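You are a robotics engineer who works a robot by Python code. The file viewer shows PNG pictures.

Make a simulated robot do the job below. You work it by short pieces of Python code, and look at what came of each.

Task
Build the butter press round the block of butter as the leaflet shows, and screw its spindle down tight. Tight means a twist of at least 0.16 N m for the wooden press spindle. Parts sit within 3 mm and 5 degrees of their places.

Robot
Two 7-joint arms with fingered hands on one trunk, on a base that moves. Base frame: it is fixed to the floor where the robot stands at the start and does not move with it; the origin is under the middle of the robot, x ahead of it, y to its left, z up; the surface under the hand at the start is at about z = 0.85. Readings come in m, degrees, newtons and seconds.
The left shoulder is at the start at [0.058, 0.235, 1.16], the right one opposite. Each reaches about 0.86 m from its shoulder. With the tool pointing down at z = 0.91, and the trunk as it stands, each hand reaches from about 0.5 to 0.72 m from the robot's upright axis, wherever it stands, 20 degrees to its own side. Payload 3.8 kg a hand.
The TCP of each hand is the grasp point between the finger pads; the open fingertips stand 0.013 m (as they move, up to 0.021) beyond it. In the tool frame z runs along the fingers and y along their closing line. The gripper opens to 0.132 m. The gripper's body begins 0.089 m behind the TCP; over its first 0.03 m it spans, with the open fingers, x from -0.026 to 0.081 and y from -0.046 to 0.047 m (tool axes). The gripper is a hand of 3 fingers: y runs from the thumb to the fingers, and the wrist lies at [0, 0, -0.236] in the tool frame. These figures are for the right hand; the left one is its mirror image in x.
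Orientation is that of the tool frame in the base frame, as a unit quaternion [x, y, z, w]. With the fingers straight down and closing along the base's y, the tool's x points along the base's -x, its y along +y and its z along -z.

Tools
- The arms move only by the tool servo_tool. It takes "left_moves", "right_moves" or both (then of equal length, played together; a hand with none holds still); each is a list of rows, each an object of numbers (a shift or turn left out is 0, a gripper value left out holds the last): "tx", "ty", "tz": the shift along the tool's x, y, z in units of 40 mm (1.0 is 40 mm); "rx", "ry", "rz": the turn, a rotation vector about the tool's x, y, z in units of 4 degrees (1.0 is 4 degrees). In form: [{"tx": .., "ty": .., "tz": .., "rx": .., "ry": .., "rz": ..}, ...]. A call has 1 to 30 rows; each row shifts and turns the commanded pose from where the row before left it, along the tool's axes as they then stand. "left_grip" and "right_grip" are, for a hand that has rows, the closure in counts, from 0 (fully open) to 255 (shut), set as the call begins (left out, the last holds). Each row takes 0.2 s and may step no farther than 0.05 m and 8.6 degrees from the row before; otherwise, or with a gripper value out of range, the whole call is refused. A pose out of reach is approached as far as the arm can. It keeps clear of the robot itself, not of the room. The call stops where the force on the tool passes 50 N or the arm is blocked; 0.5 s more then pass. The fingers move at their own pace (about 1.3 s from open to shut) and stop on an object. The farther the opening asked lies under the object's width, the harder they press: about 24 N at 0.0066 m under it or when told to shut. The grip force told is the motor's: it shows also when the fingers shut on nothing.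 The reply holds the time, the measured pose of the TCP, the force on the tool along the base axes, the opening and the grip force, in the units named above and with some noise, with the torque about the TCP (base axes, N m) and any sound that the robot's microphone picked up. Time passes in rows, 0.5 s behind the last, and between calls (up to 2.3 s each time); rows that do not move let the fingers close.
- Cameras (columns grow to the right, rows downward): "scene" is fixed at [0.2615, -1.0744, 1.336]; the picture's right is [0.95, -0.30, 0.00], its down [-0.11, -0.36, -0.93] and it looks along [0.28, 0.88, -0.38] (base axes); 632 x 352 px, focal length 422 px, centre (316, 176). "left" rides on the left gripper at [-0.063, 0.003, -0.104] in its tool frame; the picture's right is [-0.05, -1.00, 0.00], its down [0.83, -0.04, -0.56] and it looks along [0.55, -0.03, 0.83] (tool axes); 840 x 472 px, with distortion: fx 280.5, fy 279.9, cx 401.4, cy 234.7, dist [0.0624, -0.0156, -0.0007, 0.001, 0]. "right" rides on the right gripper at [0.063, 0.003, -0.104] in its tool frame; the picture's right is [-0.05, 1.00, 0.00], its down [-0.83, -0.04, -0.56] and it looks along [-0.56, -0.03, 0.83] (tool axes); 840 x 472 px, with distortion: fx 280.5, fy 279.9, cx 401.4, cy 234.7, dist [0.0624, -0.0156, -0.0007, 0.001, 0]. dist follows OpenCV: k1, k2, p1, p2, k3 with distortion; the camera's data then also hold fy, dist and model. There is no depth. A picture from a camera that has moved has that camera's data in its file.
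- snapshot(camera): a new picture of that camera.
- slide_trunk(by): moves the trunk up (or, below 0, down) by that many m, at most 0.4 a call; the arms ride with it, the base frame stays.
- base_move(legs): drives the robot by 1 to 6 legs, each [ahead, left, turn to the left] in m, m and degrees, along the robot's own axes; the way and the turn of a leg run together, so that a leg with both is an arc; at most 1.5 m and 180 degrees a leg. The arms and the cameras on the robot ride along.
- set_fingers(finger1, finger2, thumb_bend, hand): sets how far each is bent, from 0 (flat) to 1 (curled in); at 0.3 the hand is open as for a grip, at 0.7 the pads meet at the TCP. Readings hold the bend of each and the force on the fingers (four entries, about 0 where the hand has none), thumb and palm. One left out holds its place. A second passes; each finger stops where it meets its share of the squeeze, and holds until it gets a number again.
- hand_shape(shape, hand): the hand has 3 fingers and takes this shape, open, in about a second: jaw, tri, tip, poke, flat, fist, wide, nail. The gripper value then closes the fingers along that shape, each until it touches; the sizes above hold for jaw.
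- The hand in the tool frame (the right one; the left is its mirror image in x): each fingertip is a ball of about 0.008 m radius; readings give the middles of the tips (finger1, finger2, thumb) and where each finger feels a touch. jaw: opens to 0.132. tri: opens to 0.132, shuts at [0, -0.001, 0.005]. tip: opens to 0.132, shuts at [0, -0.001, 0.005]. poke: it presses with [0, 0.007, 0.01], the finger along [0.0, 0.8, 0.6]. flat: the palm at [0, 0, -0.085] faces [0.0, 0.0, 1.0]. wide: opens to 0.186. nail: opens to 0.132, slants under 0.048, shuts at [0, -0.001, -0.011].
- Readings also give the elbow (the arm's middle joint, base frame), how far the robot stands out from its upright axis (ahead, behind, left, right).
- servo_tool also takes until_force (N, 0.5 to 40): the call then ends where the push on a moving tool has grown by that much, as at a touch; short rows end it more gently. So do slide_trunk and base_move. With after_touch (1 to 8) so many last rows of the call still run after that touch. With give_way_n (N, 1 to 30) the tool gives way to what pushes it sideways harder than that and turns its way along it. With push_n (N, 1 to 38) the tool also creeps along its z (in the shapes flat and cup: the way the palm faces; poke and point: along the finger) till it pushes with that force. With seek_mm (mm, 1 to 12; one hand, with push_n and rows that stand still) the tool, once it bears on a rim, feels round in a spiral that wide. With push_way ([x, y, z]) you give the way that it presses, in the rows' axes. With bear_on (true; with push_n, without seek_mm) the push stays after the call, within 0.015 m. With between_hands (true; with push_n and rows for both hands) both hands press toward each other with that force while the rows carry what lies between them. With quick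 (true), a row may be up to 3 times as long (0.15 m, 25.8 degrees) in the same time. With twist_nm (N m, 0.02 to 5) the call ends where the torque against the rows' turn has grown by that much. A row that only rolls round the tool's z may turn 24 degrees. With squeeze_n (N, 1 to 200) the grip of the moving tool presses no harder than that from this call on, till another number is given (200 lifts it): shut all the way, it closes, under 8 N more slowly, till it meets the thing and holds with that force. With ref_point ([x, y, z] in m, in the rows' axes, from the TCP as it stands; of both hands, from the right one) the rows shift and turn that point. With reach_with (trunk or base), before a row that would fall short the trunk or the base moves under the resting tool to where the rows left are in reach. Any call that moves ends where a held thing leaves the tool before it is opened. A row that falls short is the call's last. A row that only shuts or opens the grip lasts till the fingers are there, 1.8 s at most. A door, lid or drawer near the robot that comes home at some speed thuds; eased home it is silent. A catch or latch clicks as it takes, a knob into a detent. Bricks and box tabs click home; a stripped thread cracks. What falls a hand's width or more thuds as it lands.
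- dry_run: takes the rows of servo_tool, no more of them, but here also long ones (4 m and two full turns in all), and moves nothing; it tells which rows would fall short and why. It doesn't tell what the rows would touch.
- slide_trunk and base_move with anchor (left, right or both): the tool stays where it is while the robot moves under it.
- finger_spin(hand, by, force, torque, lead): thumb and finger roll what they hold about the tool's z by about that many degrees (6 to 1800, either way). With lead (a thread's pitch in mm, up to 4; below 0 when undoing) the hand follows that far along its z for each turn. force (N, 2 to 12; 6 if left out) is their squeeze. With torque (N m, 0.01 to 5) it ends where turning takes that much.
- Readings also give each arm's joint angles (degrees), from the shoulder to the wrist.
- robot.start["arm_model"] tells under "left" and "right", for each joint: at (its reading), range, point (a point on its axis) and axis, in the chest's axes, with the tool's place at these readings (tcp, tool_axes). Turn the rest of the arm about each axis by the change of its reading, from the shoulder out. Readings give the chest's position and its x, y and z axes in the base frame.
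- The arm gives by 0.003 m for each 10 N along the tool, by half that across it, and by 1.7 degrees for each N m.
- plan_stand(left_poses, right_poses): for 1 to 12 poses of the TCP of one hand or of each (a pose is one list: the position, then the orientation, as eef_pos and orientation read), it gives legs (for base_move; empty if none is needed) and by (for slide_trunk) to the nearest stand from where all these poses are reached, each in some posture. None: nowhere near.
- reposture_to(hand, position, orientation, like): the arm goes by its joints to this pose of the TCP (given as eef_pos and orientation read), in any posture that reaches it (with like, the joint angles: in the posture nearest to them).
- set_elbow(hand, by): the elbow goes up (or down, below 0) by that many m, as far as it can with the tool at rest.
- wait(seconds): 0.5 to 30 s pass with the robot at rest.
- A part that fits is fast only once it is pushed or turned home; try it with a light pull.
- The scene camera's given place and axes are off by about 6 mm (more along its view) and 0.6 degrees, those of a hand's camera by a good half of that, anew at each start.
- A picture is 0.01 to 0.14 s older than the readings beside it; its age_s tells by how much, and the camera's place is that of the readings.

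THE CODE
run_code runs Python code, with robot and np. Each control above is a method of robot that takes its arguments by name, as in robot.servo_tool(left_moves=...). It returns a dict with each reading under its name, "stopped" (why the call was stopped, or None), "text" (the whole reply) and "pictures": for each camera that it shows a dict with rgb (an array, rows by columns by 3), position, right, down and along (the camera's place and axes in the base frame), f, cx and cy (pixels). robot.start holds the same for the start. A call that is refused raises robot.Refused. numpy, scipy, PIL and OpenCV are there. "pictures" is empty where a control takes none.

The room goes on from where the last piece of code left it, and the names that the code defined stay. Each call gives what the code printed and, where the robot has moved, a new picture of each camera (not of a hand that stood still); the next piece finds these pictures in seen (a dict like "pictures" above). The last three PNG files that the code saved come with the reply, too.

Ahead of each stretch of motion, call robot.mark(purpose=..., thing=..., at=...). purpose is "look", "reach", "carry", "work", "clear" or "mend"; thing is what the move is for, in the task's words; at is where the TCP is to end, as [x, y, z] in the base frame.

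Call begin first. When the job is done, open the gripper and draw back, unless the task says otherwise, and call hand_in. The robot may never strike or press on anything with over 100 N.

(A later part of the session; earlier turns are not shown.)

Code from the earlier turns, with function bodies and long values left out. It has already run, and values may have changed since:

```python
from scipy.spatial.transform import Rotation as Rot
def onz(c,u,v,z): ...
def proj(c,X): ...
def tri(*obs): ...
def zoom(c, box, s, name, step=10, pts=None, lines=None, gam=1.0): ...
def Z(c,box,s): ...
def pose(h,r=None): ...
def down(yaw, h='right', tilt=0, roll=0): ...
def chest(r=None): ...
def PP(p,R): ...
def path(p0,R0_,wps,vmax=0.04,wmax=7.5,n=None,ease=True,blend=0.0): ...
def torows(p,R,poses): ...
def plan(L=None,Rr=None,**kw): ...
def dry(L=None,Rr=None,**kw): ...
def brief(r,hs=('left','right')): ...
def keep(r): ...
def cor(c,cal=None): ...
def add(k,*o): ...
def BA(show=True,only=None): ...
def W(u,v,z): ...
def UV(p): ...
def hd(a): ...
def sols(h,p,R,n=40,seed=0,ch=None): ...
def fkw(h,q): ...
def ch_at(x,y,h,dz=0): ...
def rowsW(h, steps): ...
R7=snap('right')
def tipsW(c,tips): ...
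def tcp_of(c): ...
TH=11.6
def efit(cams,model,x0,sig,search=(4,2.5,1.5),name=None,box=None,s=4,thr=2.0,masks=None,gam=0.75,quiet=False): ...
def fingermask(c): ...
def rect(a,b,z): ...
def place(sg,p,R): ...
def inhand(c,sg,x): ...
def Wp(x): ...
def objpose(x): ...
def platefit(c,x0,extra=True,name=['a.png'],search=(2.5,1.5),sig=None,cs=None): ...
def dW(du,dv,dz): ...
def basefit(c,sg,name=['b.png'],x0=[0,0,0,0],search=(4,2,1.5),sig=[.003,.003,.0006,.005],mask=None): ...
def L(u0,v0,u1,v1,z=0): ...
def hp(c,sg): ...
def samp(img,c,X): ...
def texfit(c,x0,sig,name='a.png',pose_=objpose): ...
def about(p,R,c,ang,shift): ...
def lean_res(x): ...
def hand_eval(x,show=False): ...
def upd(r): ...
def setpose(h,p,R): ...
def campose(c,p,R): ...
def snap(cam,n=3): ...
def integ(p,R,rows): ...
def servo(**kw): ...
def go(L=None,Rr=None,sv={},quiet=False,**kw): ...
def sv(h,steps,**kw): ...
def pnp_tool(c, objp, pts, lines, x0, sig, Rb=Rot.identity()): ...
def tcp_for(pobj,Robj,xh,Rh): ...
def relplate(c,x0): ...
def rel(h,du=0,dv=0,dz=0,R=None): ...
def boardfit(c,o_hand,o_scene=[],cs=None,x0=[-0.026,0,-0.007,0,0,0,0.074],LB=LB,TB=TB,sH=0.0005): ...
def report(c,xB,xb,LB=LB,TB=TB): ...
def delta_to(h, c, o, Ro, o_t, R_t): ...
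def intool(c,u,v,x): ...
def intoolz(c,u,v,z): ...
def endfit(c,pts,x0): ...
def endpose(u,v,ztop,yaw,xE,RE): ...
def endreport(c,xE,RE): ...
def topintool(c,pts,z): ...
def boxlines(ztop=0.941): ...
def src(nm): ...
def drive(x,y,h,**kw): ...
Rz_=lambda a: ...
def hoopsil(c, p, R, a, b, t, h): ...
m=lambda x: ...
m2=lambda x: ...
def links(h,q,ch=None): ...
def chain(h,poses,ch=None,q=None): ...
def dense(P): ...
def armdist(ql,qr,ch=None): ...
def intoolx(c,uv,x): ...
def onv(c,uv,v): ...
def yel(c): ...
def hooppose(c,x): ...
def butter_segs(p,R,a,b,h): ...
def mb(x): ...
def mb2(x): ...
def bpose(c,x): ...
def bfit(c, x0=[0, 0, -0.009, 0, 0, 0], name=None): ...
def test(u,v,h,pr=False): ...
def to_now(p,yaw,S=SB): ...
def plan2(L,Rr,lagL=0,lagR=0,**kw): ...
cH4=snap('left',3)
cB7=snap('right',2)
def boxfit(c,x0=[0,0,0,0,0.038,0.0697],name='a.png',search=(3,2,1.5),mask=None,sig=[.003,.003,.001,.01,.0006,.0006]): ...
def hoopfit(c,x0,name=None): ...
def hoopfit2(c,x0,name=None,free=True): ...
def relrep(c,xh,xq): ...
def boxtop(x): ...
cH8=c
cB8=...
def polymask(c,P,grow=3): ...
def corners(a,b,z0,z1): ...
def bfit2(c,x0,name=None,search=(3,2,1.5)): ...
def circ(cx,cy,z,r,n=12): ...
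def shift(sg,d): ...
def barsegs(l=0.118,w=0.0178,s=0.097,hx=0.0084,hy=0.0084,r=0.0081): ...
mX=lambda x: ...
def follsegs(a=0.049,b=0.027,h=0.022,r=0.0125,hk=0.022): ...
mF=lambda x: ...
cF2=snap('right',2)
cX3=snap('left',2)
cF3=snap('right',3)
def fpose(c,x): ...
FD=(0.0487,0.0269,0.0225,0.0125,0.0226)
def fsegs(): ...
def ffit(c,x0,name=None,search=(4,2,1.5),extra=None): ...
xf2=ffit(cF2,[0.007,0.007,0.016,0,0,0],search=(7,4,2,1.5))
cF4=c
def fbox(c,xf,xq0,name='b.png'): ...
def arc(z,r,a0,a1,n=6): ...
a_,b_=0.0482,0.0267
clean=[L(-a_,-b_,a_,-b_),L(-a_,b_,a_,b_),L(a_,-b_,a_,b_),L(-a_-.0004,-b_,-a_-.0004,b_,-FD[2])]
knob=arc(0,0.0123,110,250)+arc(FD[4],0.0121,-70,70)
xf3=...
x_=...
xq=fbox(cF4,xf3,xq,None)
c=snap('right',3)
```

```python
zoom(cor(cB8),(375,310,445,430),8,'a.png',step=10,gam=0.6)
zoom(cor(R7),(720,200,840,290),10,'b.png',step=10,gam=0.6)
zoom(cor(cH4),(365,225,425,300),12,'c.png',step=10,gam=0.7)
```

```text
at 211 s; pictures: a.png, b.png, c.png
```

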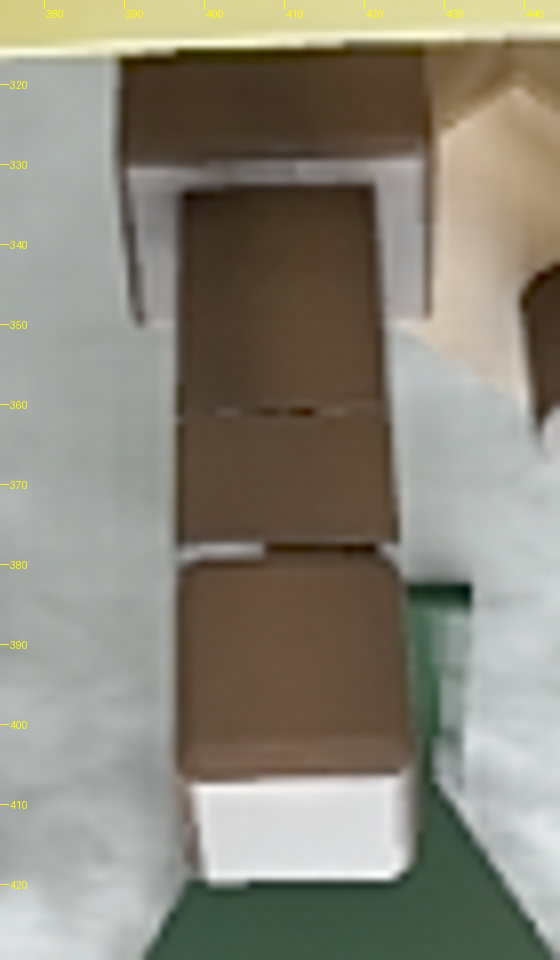

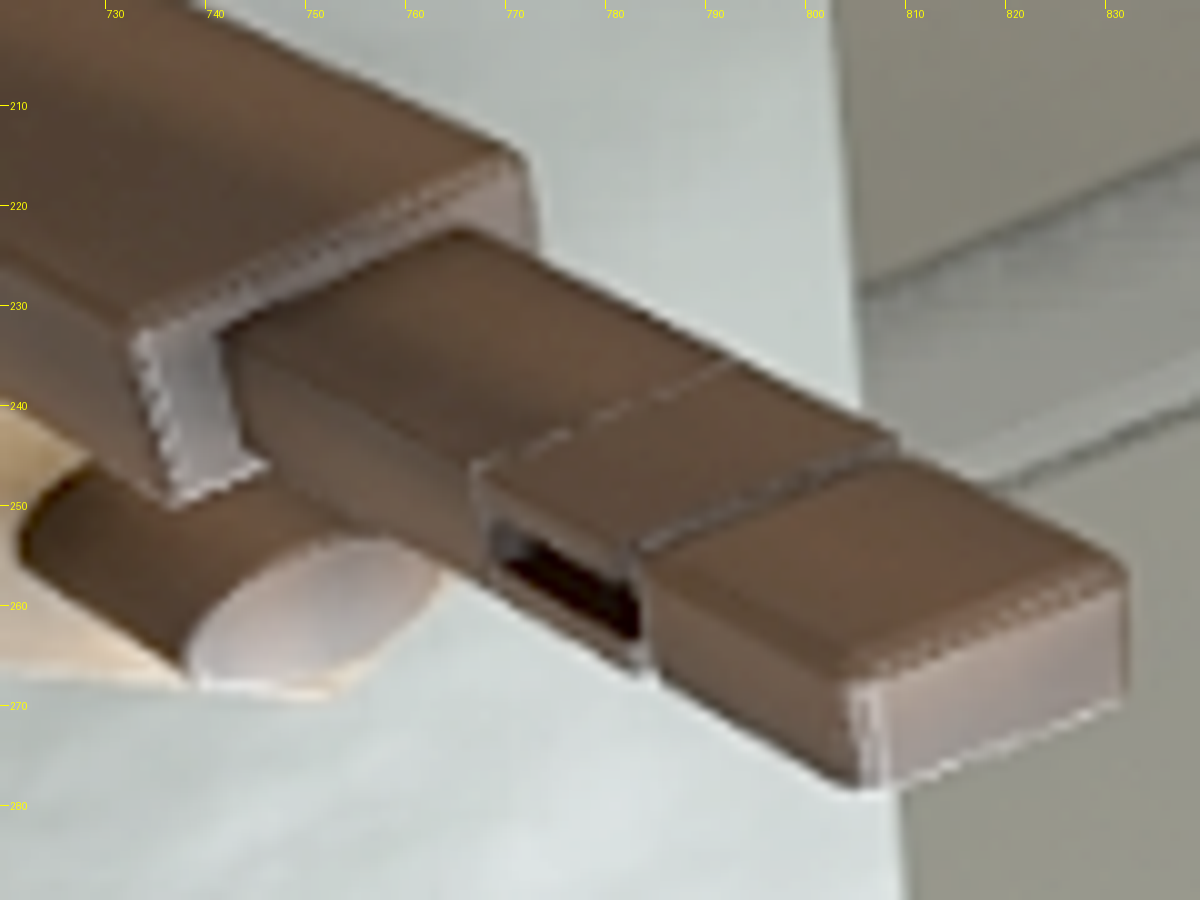

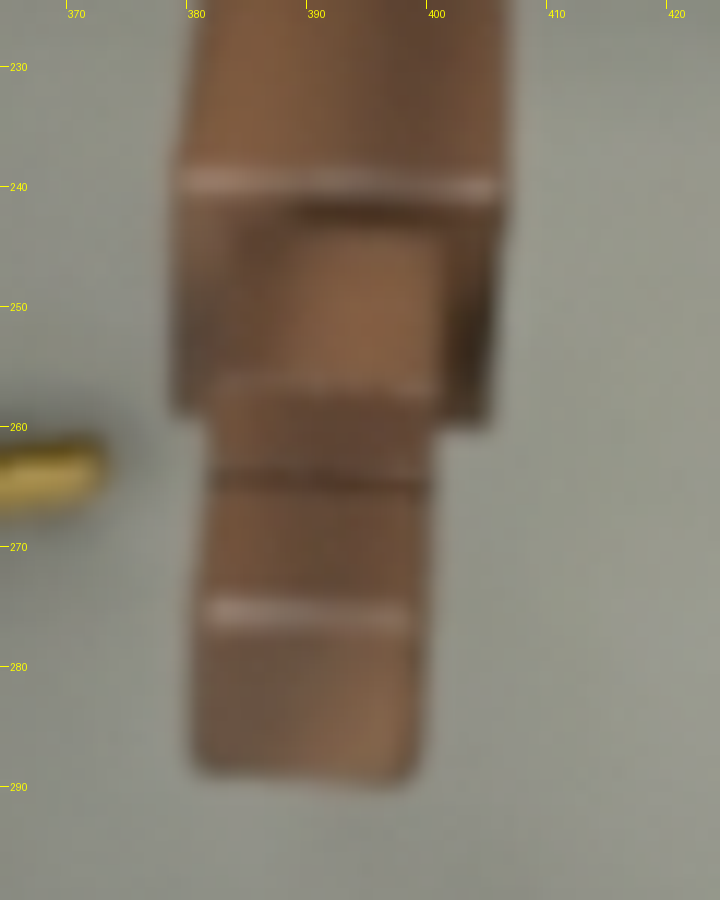

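```python
def onplane(q,ax,val):
    cc,u,v=q; a=np.array(cc['position']); b=onz(cc,u,v,a[2]-0.1); a=UV(a); b=UV(b); t=(val-a[ax])/(b[ax]-a[ax]); return a+t*(b-a)
Za=Z(cor(cB8),(375,310),8)
for nm,xy in dict(base_l=(180,190),base_r=(375,185),s1_l=(178,415),s1_r=(388,410),s2_l=(177,546),s2_r=(398,540),s3=(290,557),top_l=(178,775),top_r=(415,770)).items(): print(nm,onplane(Za(*xy),1,0.0895+0.0016))
print('shoulder',[UV(onz(*Za(*xy),0.980)) for xy in[(120,163),(430,152),(432,318),(140,325),(180,190),(375,185)]])
print('top',[UV(onz(*Za(*xy),1.025)) for xy in[(192,780),(405,773),(410,880),(202,884)]])
Zc=Z(cor(cH4),(365,225),12)
print('R top',[UV(onz(*Zc(*xy),1.025)) for xy in[(192,605),(425,615),(420,788),(190,775)]])
print('R sh',[UV(onz(*Zc(*xy),0.980)) for xy in[(175,178),(505,188),(490,432),(170,415)]])
# near pin
Za=Z(cor(cB7),(495,100),14); Zb=Z(cor(cH8),(300,345),14)
for nm,a,b in[('head top rear L',(938,345),(135,420)),('head top rear R',(938,178),(205,537)),('head top front L',(712,412),(365,385)),('head top front R',(705,250),(420,512)),('tip top L',(190,495),(905,255)),('tip top R',(178,440),(922,300))]:
    P,e=tri(Za(*a),Zb(*b)); print(nm,P,UV(P),e)
print([UV(onz(*Zb(*xy),0.85)) for xy in[(205,232),(408,205),(922,185)]],[UV(onz(*Za(*xy),0.85)) for xy in[(850,145),(632,215),(148,420)]])
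```

```text
base_l [0.0064 0.0911 0.9793]
base_r [-0.0094  0.0911  0.9793]
s1_l [0.0063 0.0911 0.9986]
s1_r [-0.0091  0.0911  0.9986]
s2_l [0.0062 0.0911 1.0083]
s2_r [-0.0092  0.0911  1.0082]
s3 [-0.0016  0.0911  1.0092]
top_l [0.0059 0.0911 1.0229]
top_r [-0.0092  0.0911  1.023 ]
shoulder [array([0.0109, 0.0866, 0.98  ]), array([-0.0138,  0.0864,  0.98  ]), array([-0.014 ,  0.1077,  0.98  ]), array([0.0106, 0.1076, 0.98  ]), array([0.0063, 0.0902, 0.98  ]), array([-0.0094,  0.0902,  0.98  ])]
top [array([0.0048, 0.0874, 1.025 ]), array([-0.0084,  0.0871,  1.025 ]), array([-0.0087,  0.1007,  1.025 ]), array([0.0049, 0.1006, 1.025 ])]
R top [array([-0.0097, -0.088 ,  1.025 ]), array([ 0.0052, -0.0877,  1.025 ]), array([ 0.0056, -0.1029,  1.025 ]), array([-0.0096, -0.1028,  1.025 ])]
R sh [array([-0.0147, -0.0861,  0.98  ]), array([ 0.0099, -0.0853,  0.98  ]), array([ 0.0103, -0.1085,  0.98  ]), array([-0.0148, -0.1086,  0.98  ])]
head top rear L [ 0.4179 -0.5361  0.8656] [-0.0862 -0.2237  0.8656] [array([0.4, 0. ]), array([ 0.4, -0.2])]
head top rear R [ 0.4243 -0.5476  0.8664] [-0.0822 -0.2362  0.8664] [array([ 0.4, -0. ]), array([ 0.3, -0.1])]
head top front L [ 0.4331 -0.5289  0.865 ] [-0.0699 -0.2196  0.865 ] [array([ 0.1, -0. ]), array([ 0.1, -0. ])]
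head top front R [ 0.4393 -0.5404  0.8664] [-0.0661 -0.2321  0.8664] [array([ 0.5, -0. ]), array([ 0.5, -0.2])]
tip top L [ 0.4687 -0.5155  0.8573] [-0.0324 -0.2136  0.8573] [array([-0.1,  0. ]), array([-0.1,  0. ])]
tip top R [ 0.4711 -0.5196  0.8576] [-0.0308 -0.2182  0.8576] [array([ 0.2, -0. ]), array([ 0.2, -0.1])]
[array([-0.0863, -0.2252,  0.85  ]), array([-0.0707, -0.221 ,  0.85  ]), array([-0.032 , -0.2159,  0.85  ])] [array([-0.0826, -0.2357,  0.85  ]), array([-0.0667, -0.2316,  0.85  ]), array([-0.0305, -0.218 ,  0.85  ])]
at 211 s; pictures: none, as the robot has not moved
```

```python
RbX=down(0,'left').inv()
def xpose(c,x):
    p,R=c['tcp']; return p+R.apply(x[:3]),R*Rot.from_rotvec(x[3:6])*RbX
XS=barsegs(0.1175,0.0178,0.0965,0.0085,0.0085,0.0082)
def xfit(c,x0,name=None,search=(3,2,1.5),sg=None):
    return efit([c],lambda x:place(sg or XS,*xpose(c,x)),x0,[.002,.002,.002,.02,.02,.02],search=search,masks=[fingermask(c)],name=[name])
x_=xfit(cX3,[0.036,0,-0.0058,0,0,0],search=(6,3,1.5)); o,Ro=xpose(cX3,x_); print(o,(Rz_(-297.85)*Ro).as_euler('ZYX',degrees=True))
cX5=snap('left',3); xx5=xfit(cX5,x_,'a.png',search=(5,3,1.5))
RhX=Rot.from_rotvec(xx5[3:6])*RbX
pt,Rt=tcp_for(W(-0.0015,0,1.056),Rz_(TH+270),xx5,RhX); print(UV(pt),(Rt*RbX).as_euler('ZYX',degrees=True))
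pP=W(-0.078,-0.228,0.945); RP=down(26.7)
Rw=[(W(0.006,0.006,1.03),down(100,'right',-1,2)),(W(-0.01,-0.05,1.068),down(88)),(W(-0.055,-0.18,1.05),down(48)),(pP+[0,0,0.035],down(28)),(pP,RP)]
Lw=[(pt+dW(0.005,0.045,0.04),Rt),(pt,Rt)]
rows,d=plan2(Lw,Rw,lagL=4,blend=1,vmax=0.036)
CL=chain('left',d['left']); CR=chain('right',d['right'])
for (ql,_),(qr,_),(p,R),(p2,_) in list(zip(CL,CR,d['right'],d['left'])): print(armdist(ql,qr)[0],UV(p),UV(p2),qr)
t=robot.dry_run(**rows)['text']; print(t)
```

```text
fit [ 0.0361  0.0004 -0.0062  0.031  -0.0048 -0.0109] n 205 med|e| 0.16 sd [0.     0.     0.0001 0.0074 0.0008 0.0003]
[0.45   0.5139 0.8712] [0.6185 0.0829 1.0704]
  snap left UV [0.0701 0.4512 1.0953] xyz [0.4353 0.1563 1.0953] ytr [-78.11   0.08   0.02] cam-read [ 0.7 -0.8  1.2] cmd-read [ 0.3 -1.3  0.1]
fit [ 0.0371  0.0003 -0.0049  0.0334 -0.0019 -0.0142] n 152 med|e| 0.34 sd [0.     0.     0.0001 0.0103 0.0013 0.0005]
a.png (328, 3, 490, 432) 2.331002331002331
[-0.0008  0.037   1.051 ] [-79.2107  -0.1233  -1.9113]
0.438 [0.0082 0.009  0.9768] [0.07   0.4506 1.0951] [ 99.6  66.2 -67.3 122.  -78.2  93.5  73.4]
0.44 [0.0075 0.0081 1.0036] [0.07   0.4506 1.0951] [103.1  67.5 -66.8 121.5 -74.6  94.6  73.1]
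0.443 [0.0062 0.0063 1.0277] [0.07   0.4506 1.0951] [106.4  68.8 -66.5 120.9 -71.5  95.7  72.7]
0.459 [ 0.0022 -0.0065  1.048 ] [0.07   0.4506 1.0951] [108.5  72.3 -66.  121.3 -68.9  96.4  75. ]
0.469 [-0.0054 -0.034   1.0643] [0.0663 0.4323 1.0951] [109.4  78.4 -65.3 122.5 -66.7  97.   75.6]
0.46 [-0.0123 -0.0574  1.0679] [0.0592 0.3968 1.0951] [108.7  83.4 -64.8 123.7 -66.   96.9  77.1]
0.442 [-0.0187 -0.0778  1.0673] [0.0517 0.3588 1.095 ] [107.8  87.5 -64.8 124.6 -65.7  96.7  79.5]
0.426 [-0.0251 -0.0977  1.0658] [0.0448 0.3221 1.0949] [106.8  91.5 -64.9 125.2 -65.6  96.5  81.7]
0.41 [-0.0316 -0.117   1.0637] [0.0383 0.2867 1.0947] [105.6  95.3 -65.  125.7 -65.7  96.1  83.7]
0.394 [-0.0382 -0.1357  1.0608] [0.0322 0.2527 1.0944] [104.3  99.  -65.3 126.  -65.8  95.5  85.8]
0.38 [-0.0447 -0.1535  1.0572] [0.0264 0.2197 1.0941] [103.  102.6 -65.7 126.2 -66.1  94.8  87.8]
0.365 [-0.0512 -0.1704  1.0529] [0.0211 0.188  1.0936] [101.6 105.8 -66.3 126.3 -66.5  93.9  89.9]
0.352 [-0.0578 -0.1867  1.0468] [0.016  0.1572 1.0931] [100.2 109.  -67.1 126.4 -67.   92.6  92.1]
0.341 [-0.0664 -0.2049  1.0307] [0.0112 0.1274 1.0924] [ 97.7 112.6 -69.  127.1 -68.5  89.5  93.7]
0.329 [-0.0742 -0.2206  1.0071] [0.0067 0.0986 1.0915] [ 94.9 115.5 -72.1 128.  -70.9  85.   96. ]
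0.309 [-0.078  -0.228   0.9819] [0.0026 0.0708 1.0871] [ 92.4 116.4 -75.1 128.9 -73.7  80.5 100.5]
0.287 [-0.078  -0.228   0.9582] [0.0002 0.048  1.0638] [ 90.2 115.6 -77.5 129.7 -76.6  76.6 102.5]
0.276 [-0.078 -0.228  0.945] [-0.0008  0.037   1.051 ] [ 88.9 115.  -78.8 130.  -78.3  74.5 103.4]
every row is in reach
left fingertips at the last pose, as now bent (base frame): [[0.425, -0.255, 1.047], [0.429, -0.279, 1.047], [0.473, -0.258, 1.047]]
right fingertips at the last pose, as now bent (base frame): [[0.404, -0.521, 0.94], [0.435, -0.528, 0.941], [0.43, -0.546, 0.943]]
at 211 s; pictures: scene, a.png
```

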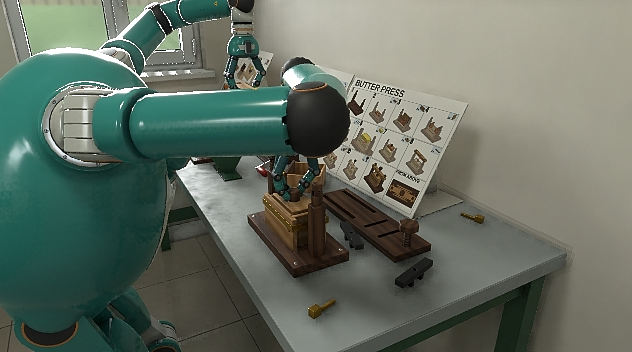

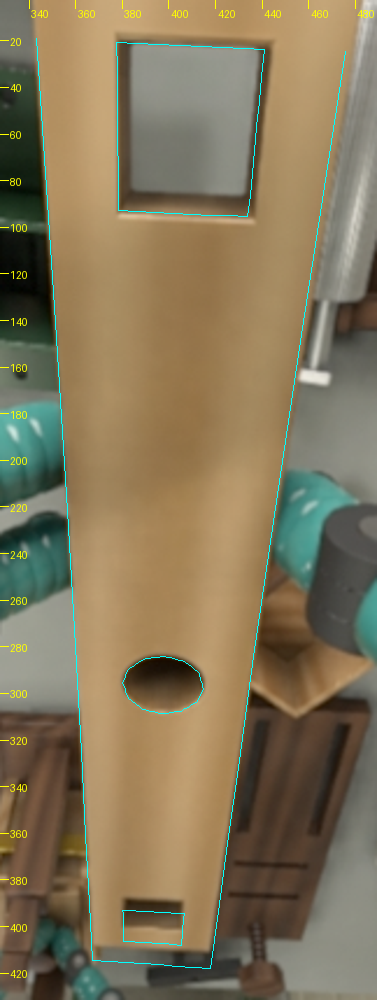

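```python
def xsegs(hb=0.0085,ht=0.0087,s=0.0965):
    return [L(-0.105,-0.0178,0.1175,-0.0178),L(-0.105,0.0178,0.1175,0.0178),L(0.1175,-0.0178,0.1175,0.0178)]+shift(rect(0.0085,0.0085,0),(0.0965,0,0))[1:]+circ(0,0,0,0.0082)+shift(rect(hb,hb,-0.0207),(-s,0,0))
def xfit(c,x0,name=None,search=(3,2,1.5),box=None):
    return efit([c],lambda x:place(xsegs(x[6],s=x[7]),*xpose(c,x)),list(x0[:6])+[0.0085,0.0965],[.002,.002,.002,.02,.02,.02,.0005,.0007],search=search,masks=[fingermask(c)],name=[name],box=box)
x0=xx5.copy(); x0[4]=-0.03; x0[2]=-0.0035
for pit in(-0.03,0.03):
    x0[4]=pit; print(pit,proj(cor(cX5),np.array(place([L(0.1175,-0.0178,0.1175,0.0178)],*xpose(cX5,x0))).reshape(-1,3)))
zoom(cor(cX5),(350,0,470,120),8,'b.png',step=10,gam=0.8)
zoom(cor(cX5),(350,370,440,425),10,'c.png',step=10,gam=0.8)
```

```text
-0.03 [[367.9281 407.3885]
 [417.5393 410.4467]]
0.03 [[366.652  418.4883]
 [417.8435 421.6216]]
at 211 s; pictures: b.png, c.png
```

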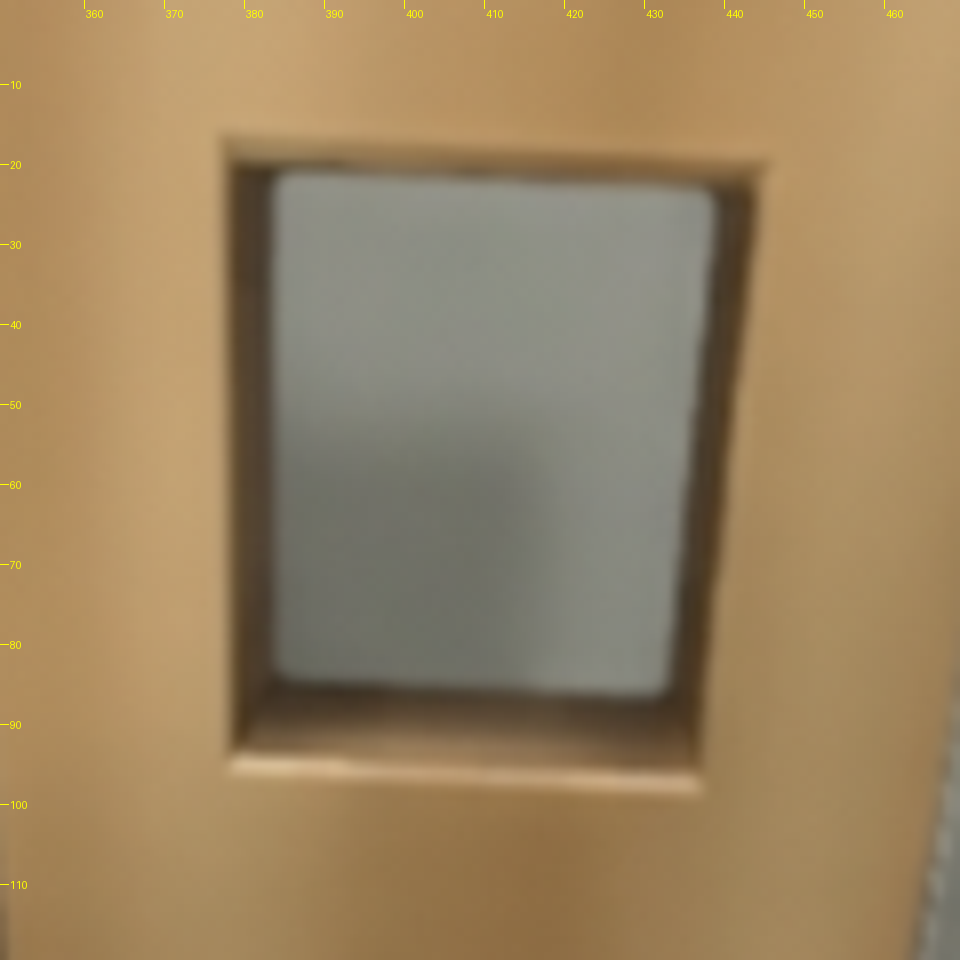

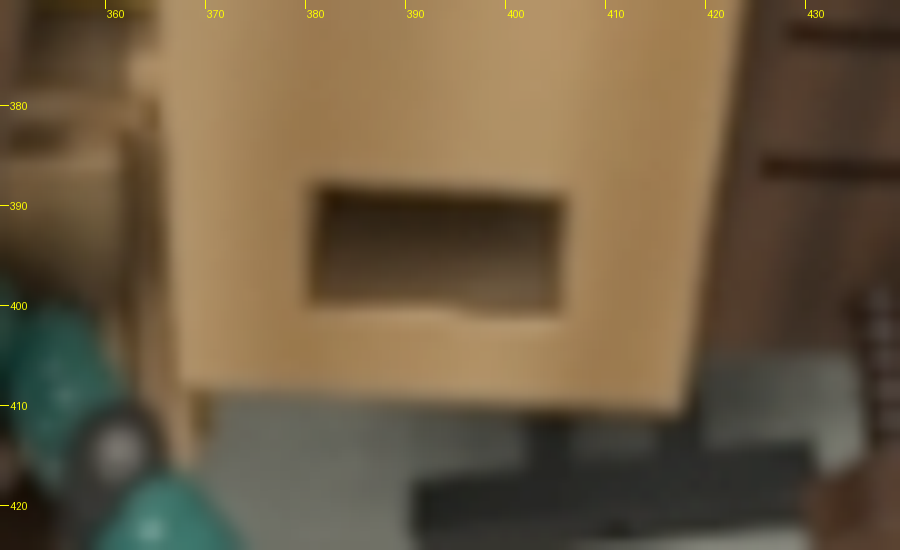

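```python
x0=xx5.copy(); x0[4]=-0.03; x0[2]=-0.0045; x0[3]=0.01
xx5=xfit(cX5,x0,'a.png',search=(4,2.5,1.5))
zoom(cor(cX5),(350,0,470,120),8,'b.png',step=10,gam=0.8,lines=place(xsegs(xx5[6],s=xx5[7]),*xpose(cX5,xx5)))
x_=xfit(cX3,x_,None,search=(4,2.5,1.5)); o,Ro=xpose(cX3,x_); print(o,(Rz_(-297.85)*Ro).as_euler('ZYX',degrees=True))
```

```text
fit [ 0.0362  0.0002 -0.0052  0.0243 -0.0379 -0.0112  0.0087  0.0957] n 189 med|e| 0.19 sd [0.0002 0.     0.0002 0.0032 0.001  0.0005 0.     0.0002]
a.png (326, 0, 496, 425) 2.3529411764705883
fit [ 0.036   0.0004 -0.006   0.0259 -0.0023 -0.0115  0.0086  0.0961] n 186 med|e| 0.14 sd [0.0002 0.     0.0002 0.0033 0.001  0.0005 0.     0.0002]
[0.45   0.514  0.8711] [ 0.6502 -0.055   0.7748]
at 211 s; pictures: a.png, b.png
```

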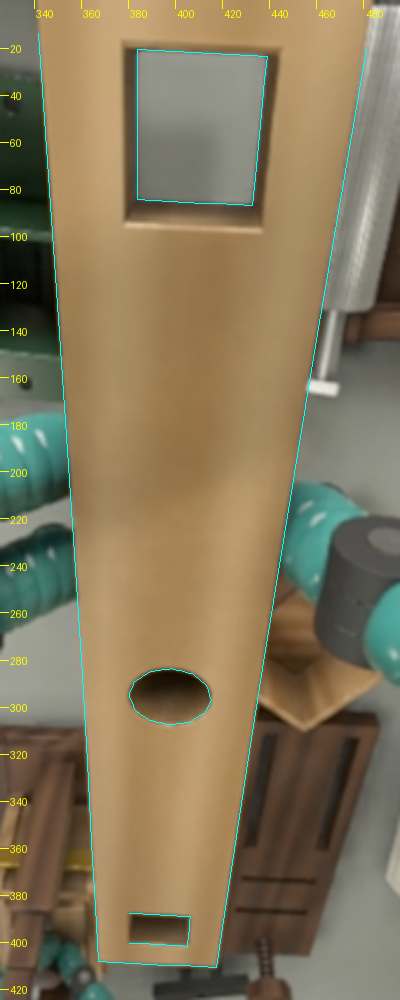

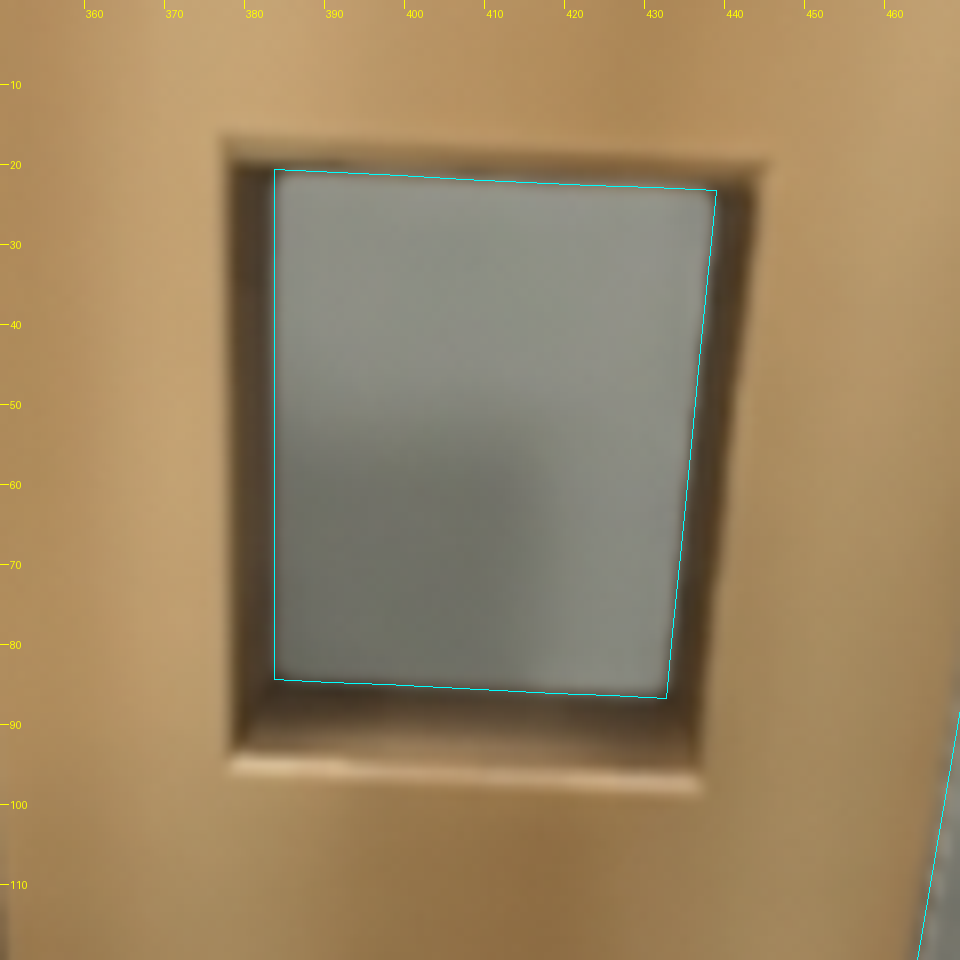

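```python
xx=xx5.copy(); xx[3]=0.018
RhX=Rot.from_rotvec(xx[3:6])*RbX
pt,Rt=tcp_for(W(-0.0015,0,1.056),Rz_(TH+270),xx,RhX); print(UV(pt),(Rt*RbX).as_euler('ZYX',degrees=True))
robot.mark(purpose='clear',thing='follower',at=[float(x) for x in pP])
r=sv('right',[dW(0,0,0)]*3,grip=140)
if r['right_opening']>0.052:
    Lw=[(pt+dW(0.005,0.045,0.04),Rt),(pt,Rt)]
    rows,d=plan2(Lw,Rw,lagL=4,blend=1,vmax=0.036)
    robot.mark(purpose='carry',thing='crossbar',at=[float(x) for x in pt-[0,0,0.055]])
    r=servo(**rows); brief(r)
    cX6=snap('left',4); cP1=snap('right',3)
    xx6=xfit(cX6,xx5,None)
    zoom(cor(cX6),(350,0,470,120),8,'b.png',step=10,gam=0.8,lines=place(rect(0.0077,0.0077,0),W(-0.0015,0.0963,1.025),Rz_(TH)))
```

```text
[-0.001   0.036   1.0494] [-79.0222  -2.1789  -1.0196]
t 212.6 stopped: None | base [0.0642, -0.1645, 5.5] trunk [-0.443, 0.038]
  right [0.4639, -0.2892, 0.9623] yaw/tilt/roll [100.7  -1.7   3.1] F [-1.2, -0.3, -0.8] M [-0.02, 0.0, 0.0] open 0.0599 grip 0.0 q [97.5, 65.5, -67.7, 121.8, -80.3, 92.8, 73.0]
  > right joints allow a turn about the tool's z of: [100.0, -240.0]
   UV [0.0084 0.009  0.9621] tips [[0.0127, 0.0382, 0.0045], [-0.0115, 0.0365, 0.0048], [0.0, -0.0392, 0.0034]] ff [0.0, 0.0, 0.1, 0.0, 0.0, 0.1]
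t 216.7 stopped: None | base [0.0642, -0.1645, 5.5] trunk [-0.443, 0.038]
  left [0.4494, -0.2662, 1.0477] yaw/tilt/roll [-78.9   2.3  -0.8] F [0.5, 0.2, -1.7] M [0.04, 0.0, 0.02] open 0.031 grip 20.4 q [128.9, 22.7, -79.7, 86.2, -66.6, 84.4, 96.0]
  right [0.4268, -0.5401, 0.9437] yaw/tilt/roll [26.7  0.1  0.2] F [-0.6, 0.1, 0.3] M [-0.02, 0.01, -0.02] open 0.0599 grip 0.0 q [79.5, 114.9, -70.2, 129.3, -77.4, 73.2, 102.7]
  > left joints allow a turn about the tool's z of: [270.0, -120.0]
  > right joints allow a turn about the tool's z of: [70.0, -270.0]
  snap left UV [-0.0011  0.035   1.0483] xyz [ 0.4493 -0.2657  1.0483] ytr [-79.02   2.22  -0.82] cam-read [-0.2  0.4  0.4] cmd-read [-0.2  1.1  1.2]
  snap right UV [-0.0782 -0.2289  0.944 ] xyz [ 0.4269 -0.5396  0.944 ] ytr [26.76  0.09  0.23] cam-read [ 0.2  0.4 -0.2] cmd-read [0.  1.  0.9]
fit [ 0.0361 -0.0003 -0.0053  0.0152 -0.0467 -0.0109  0.0085  0.0963] n 186 med|e| 0.24 sd [0.0002 0.     0.0002 0.0036 0.0011 0.0005 0.     0.0002]
at 217 s; pictures: scene, right, left, b.png
```

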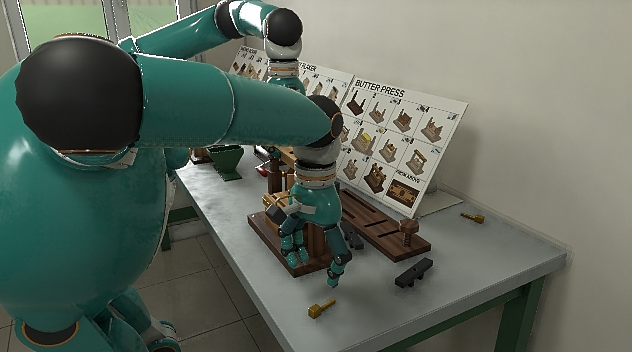

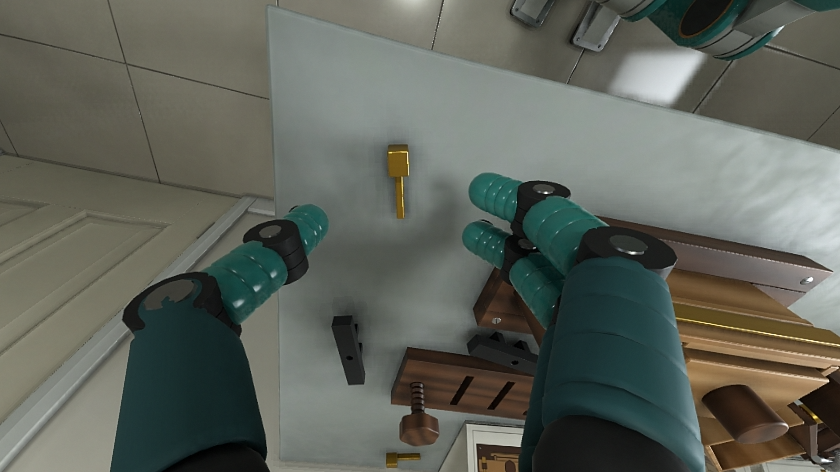

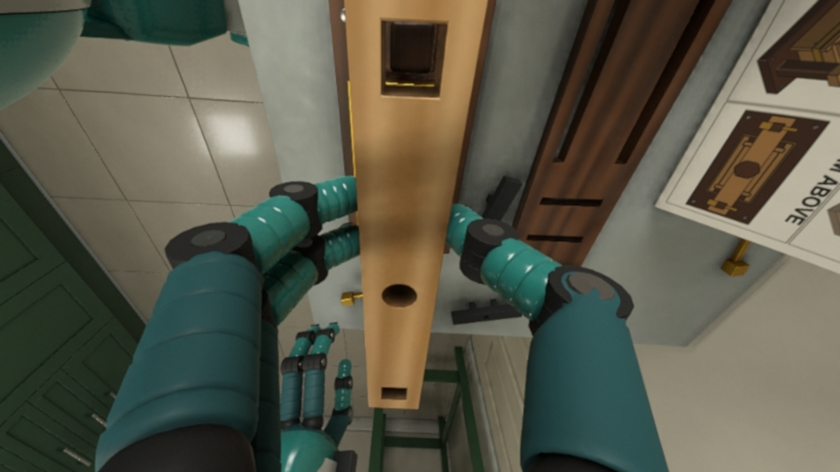

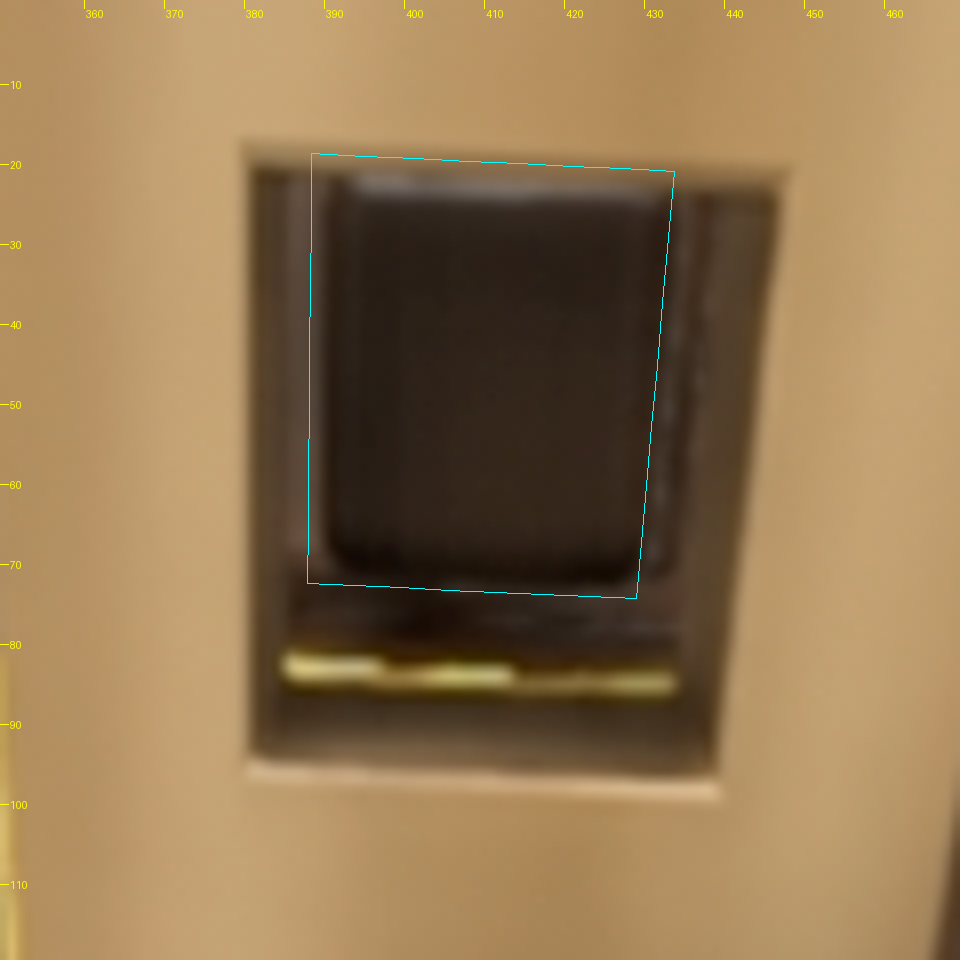

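```python
cX6=snap('left',8); c=cX6
xx6=xfit(c,xx6,None,search=(2,1.5))
zoom(cor(c),(365,5,460,105),9,'b.png',step=10,gam=0.4,lines=place(shift(rect(0.0086,0.0086,-0.0207),(-0.0963,0,0)),*xpose(c,xx6)))
o,Ro=xpose(c,xx6); print(UV(o),(Rz_(-TH-270)*Ro).as_euler('ZYX',degrees=True), [UV(o+Ro.apply([s*0.0963,0,-0.0207])) for s in(-1,1)])
mk=polymask(c,o+Ro.apply(corners(0.1175,0.0178,0,0)),2)|fingermask(c)
bs=[L(-0.061,-0.1205,-0.061,0.1205,0),L(0.061,-0.1205,0.061,0.1205,0)]
xb_=efit([c],lambda x:place(bs,W(x[0],0,0.872+x[2]),Rz_(TH+x[1])),[-0.0015,0,0],[.003,1,.002],search=(3,1.5,1.2),masks=[mk])
zoom(cor(c),(300,0,520,300),3.3,'a.png',step=20,gam=0.6,lines=place(bs,W(xb_[0],0,0.872+xb_[2]),Rz_(TH+xb_[1])))
zoom(cor(c),(300,0,520,300),3.3,'c.png',step=20,gam=0.6)
```

```text
snap left UV [-0.0011  0.035   1.0483] xyz [ 0.4493 -0.2657  1.0483] ytr [-79.02   2.22  -0.82] cam-read [-0.2  0.4  0.4] cmd-read [-0.2  1.1  1.2]
fit [ 0.0361 -0.0003 -0.0053  0.0147 -0.0467 -0.0109  0.0085  0.0963] n 186 med|e| 0.25 sd [0.0002 0.     0.0002 0.0035 0.001  0.0005 0.     0.0002]
[-0.0011 -0.0009  1.0549] [-0.0111  0.459   0.0158] [array([-0.0011,  0.0955,  1.035 ]), array([-0.0012, -0.097 ,  1.0334])]
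fit [-0.001   0.1057  0.0036] n 39 med|e| 0.09 sd [0.0001 0.1062 0.0003]
at 217 s; pictures: b.png, a.png, c.png
```

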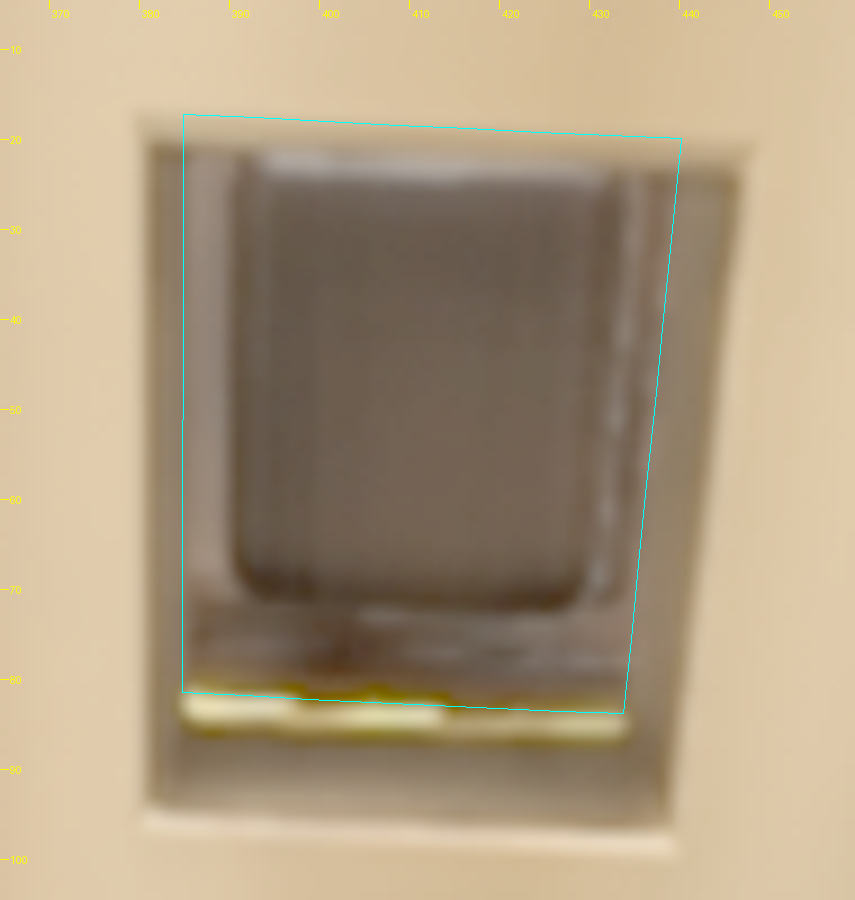

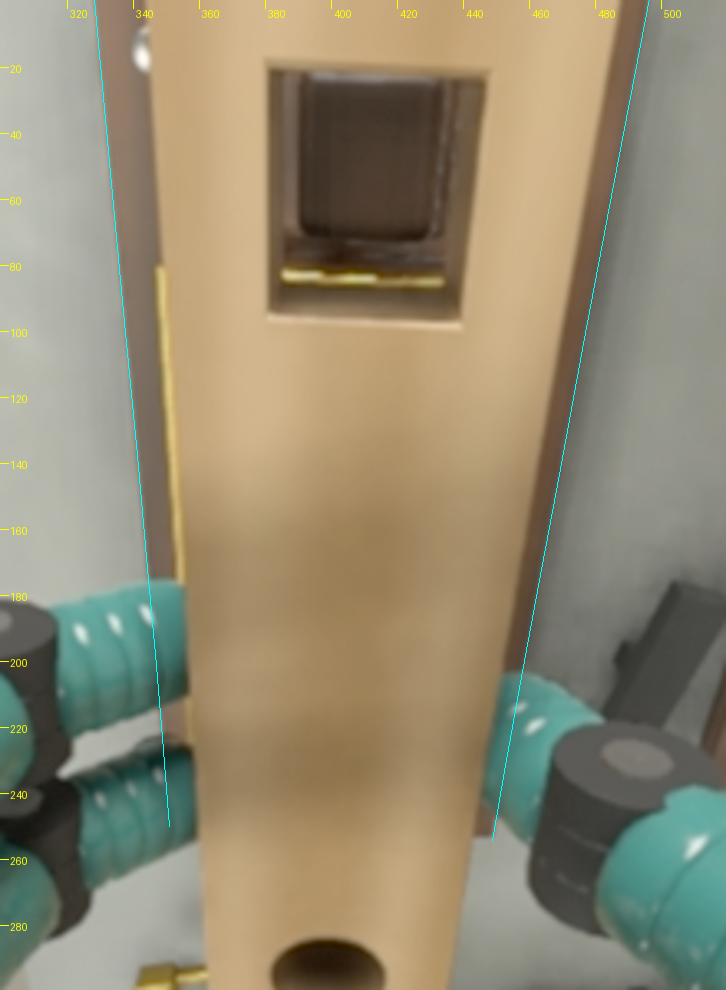

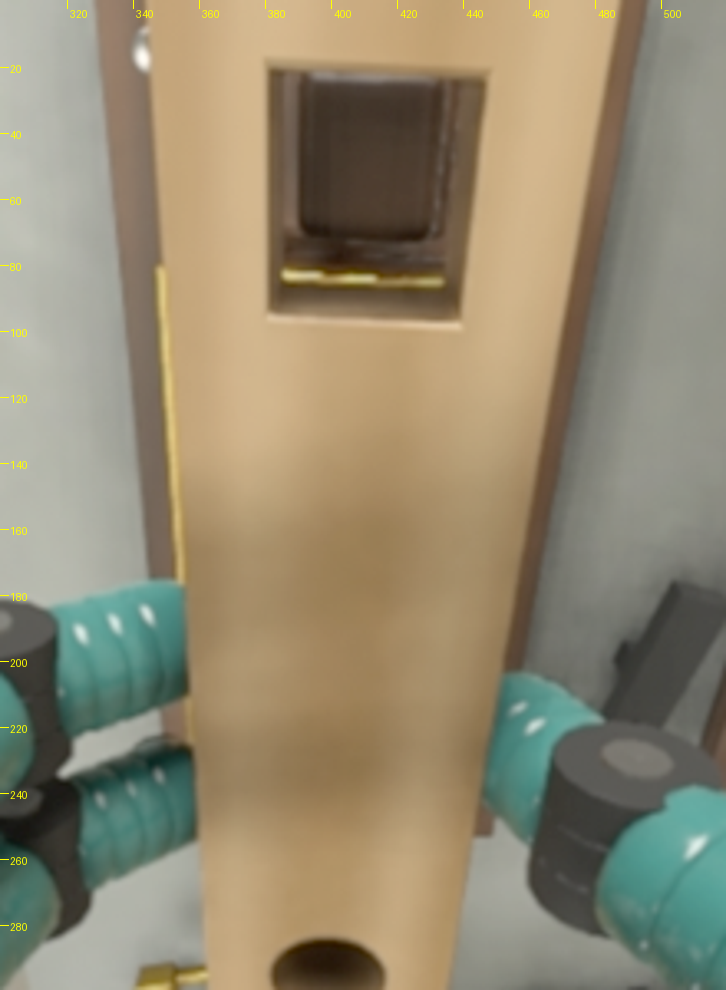

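```python
cc=cor(c)
ten=[UV(onz(cc,u,v,1.025)) for u,v in[(390,50),(431.5,50),(410,72.3)]]; hol=[UV(onz(cc,u,v,1.035)) for u,v in[(385.5,50),(437,50),(410,86)]]
print(ten,hol)
du=(ten[0][0]+ten[1][0]-hol[0][0]-hol[1][0])/2; dv=(ten[2][1]+0.0077)-(hol[2][1]+0.0086); print(du,dv)
p,R=pose('left'); cn=o+Ro.apply([-0.0963,0,-0.0207])
D=Rz_(0.13)*Rot.from_rotvec(Ro.apply([0,1,0])*np.radians(-0.5))
pt=cn+D.apply(p-cn)+dW(du,dv,-0.0075); Rt=D*R
r=go(L=[(pt,Rt)],n=3)
cX7=snap('left',8); c=cX7
xx7=xfit(c,xx6,None,search=(2,1.5))
zoom(cor(c),(365,5,460,105),9,'b.png',step=10,gam=0.4)
o,Ro=xpose(c,xx7); print(UV(o),(Rz_(-TH-270)*Ro).as_euler('ZYX',degrees=True), [UV(o+Ro.apply([s*0.0963,0,-0.0207])) for s in(-1,1)])
mk=polymask(c,o+Ro.apply(corners(0.1175,0.0178,0,0)),2)|fingermask(c)
xb_=efit([c],lambda x:place(bs,W(x[0],0,0.872+x[2]),Rz_(TH+x[1])),xb_,[.003,1,.002],search=(3,1.5,1.2),masks=[mk])
```

```text
[array([-0.0085,  0.0954,  1.025 ]), array([0.0063, 0.096 , 1.025 ]), array([-0.001,  0.089,  1.025])] [array([-0.0095,  0.0959,  1.035 ]), array([0.0074, 0.0966, 1.035 ]), array([-0.0008,  0.086 ,  1.035 ])]
-8.128120274253706e-05 0.002111211612620345
t 217.5 stopped: None | base [0.0642, -0.1645, 5.5] trunk [-0.443, 0.038]
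  left [0.4483, -0.2616, 1.0424] yaw/tilt/roll [-78.9   2.7  -1.1] F [0.4, 0.0, -1.7] M [0.04, -0.02, -0.02] open 0.031 grip 20.1 q [128.1, 23.3, -79.9, 87.4, -67.1, 83.4, 96.2]
  > left joints allow a turn about the tool's z of: [270.0, -120.0]
  snap left UV [-0.001   0.0385  1.0421] xyz [ 0.4487 -0.2622  1.0421] ytr [-78.9    2.65  -1.07] cam-read [ 1.  -1.  -0.9] cmd-read [ 0.4 -0.9 -0.3]
fit [ 0.0364 -0.0004 -0.0049  0.0083 -0.0457 -0.0099  0.0085  0.0967] n 153 med|e| 0.17 sd [0.0002 0.     0.0002 0.0035 0.001  0.0005 0.     0.0002]
[-0.0009  0.0024  1.0487] [ 0.0343 -0.0182 -0.6031] [array([-0.0012,  0.0987,  1.0279]), array([-0.001 , -0.0939,  1.028 ])]
fit [-0.0015  0.143   0.0032] n 39 med|e| 0.12 sd [0.0001 0.1021 0.0003]
at 218 s; pictures: scene, left, b.png
```

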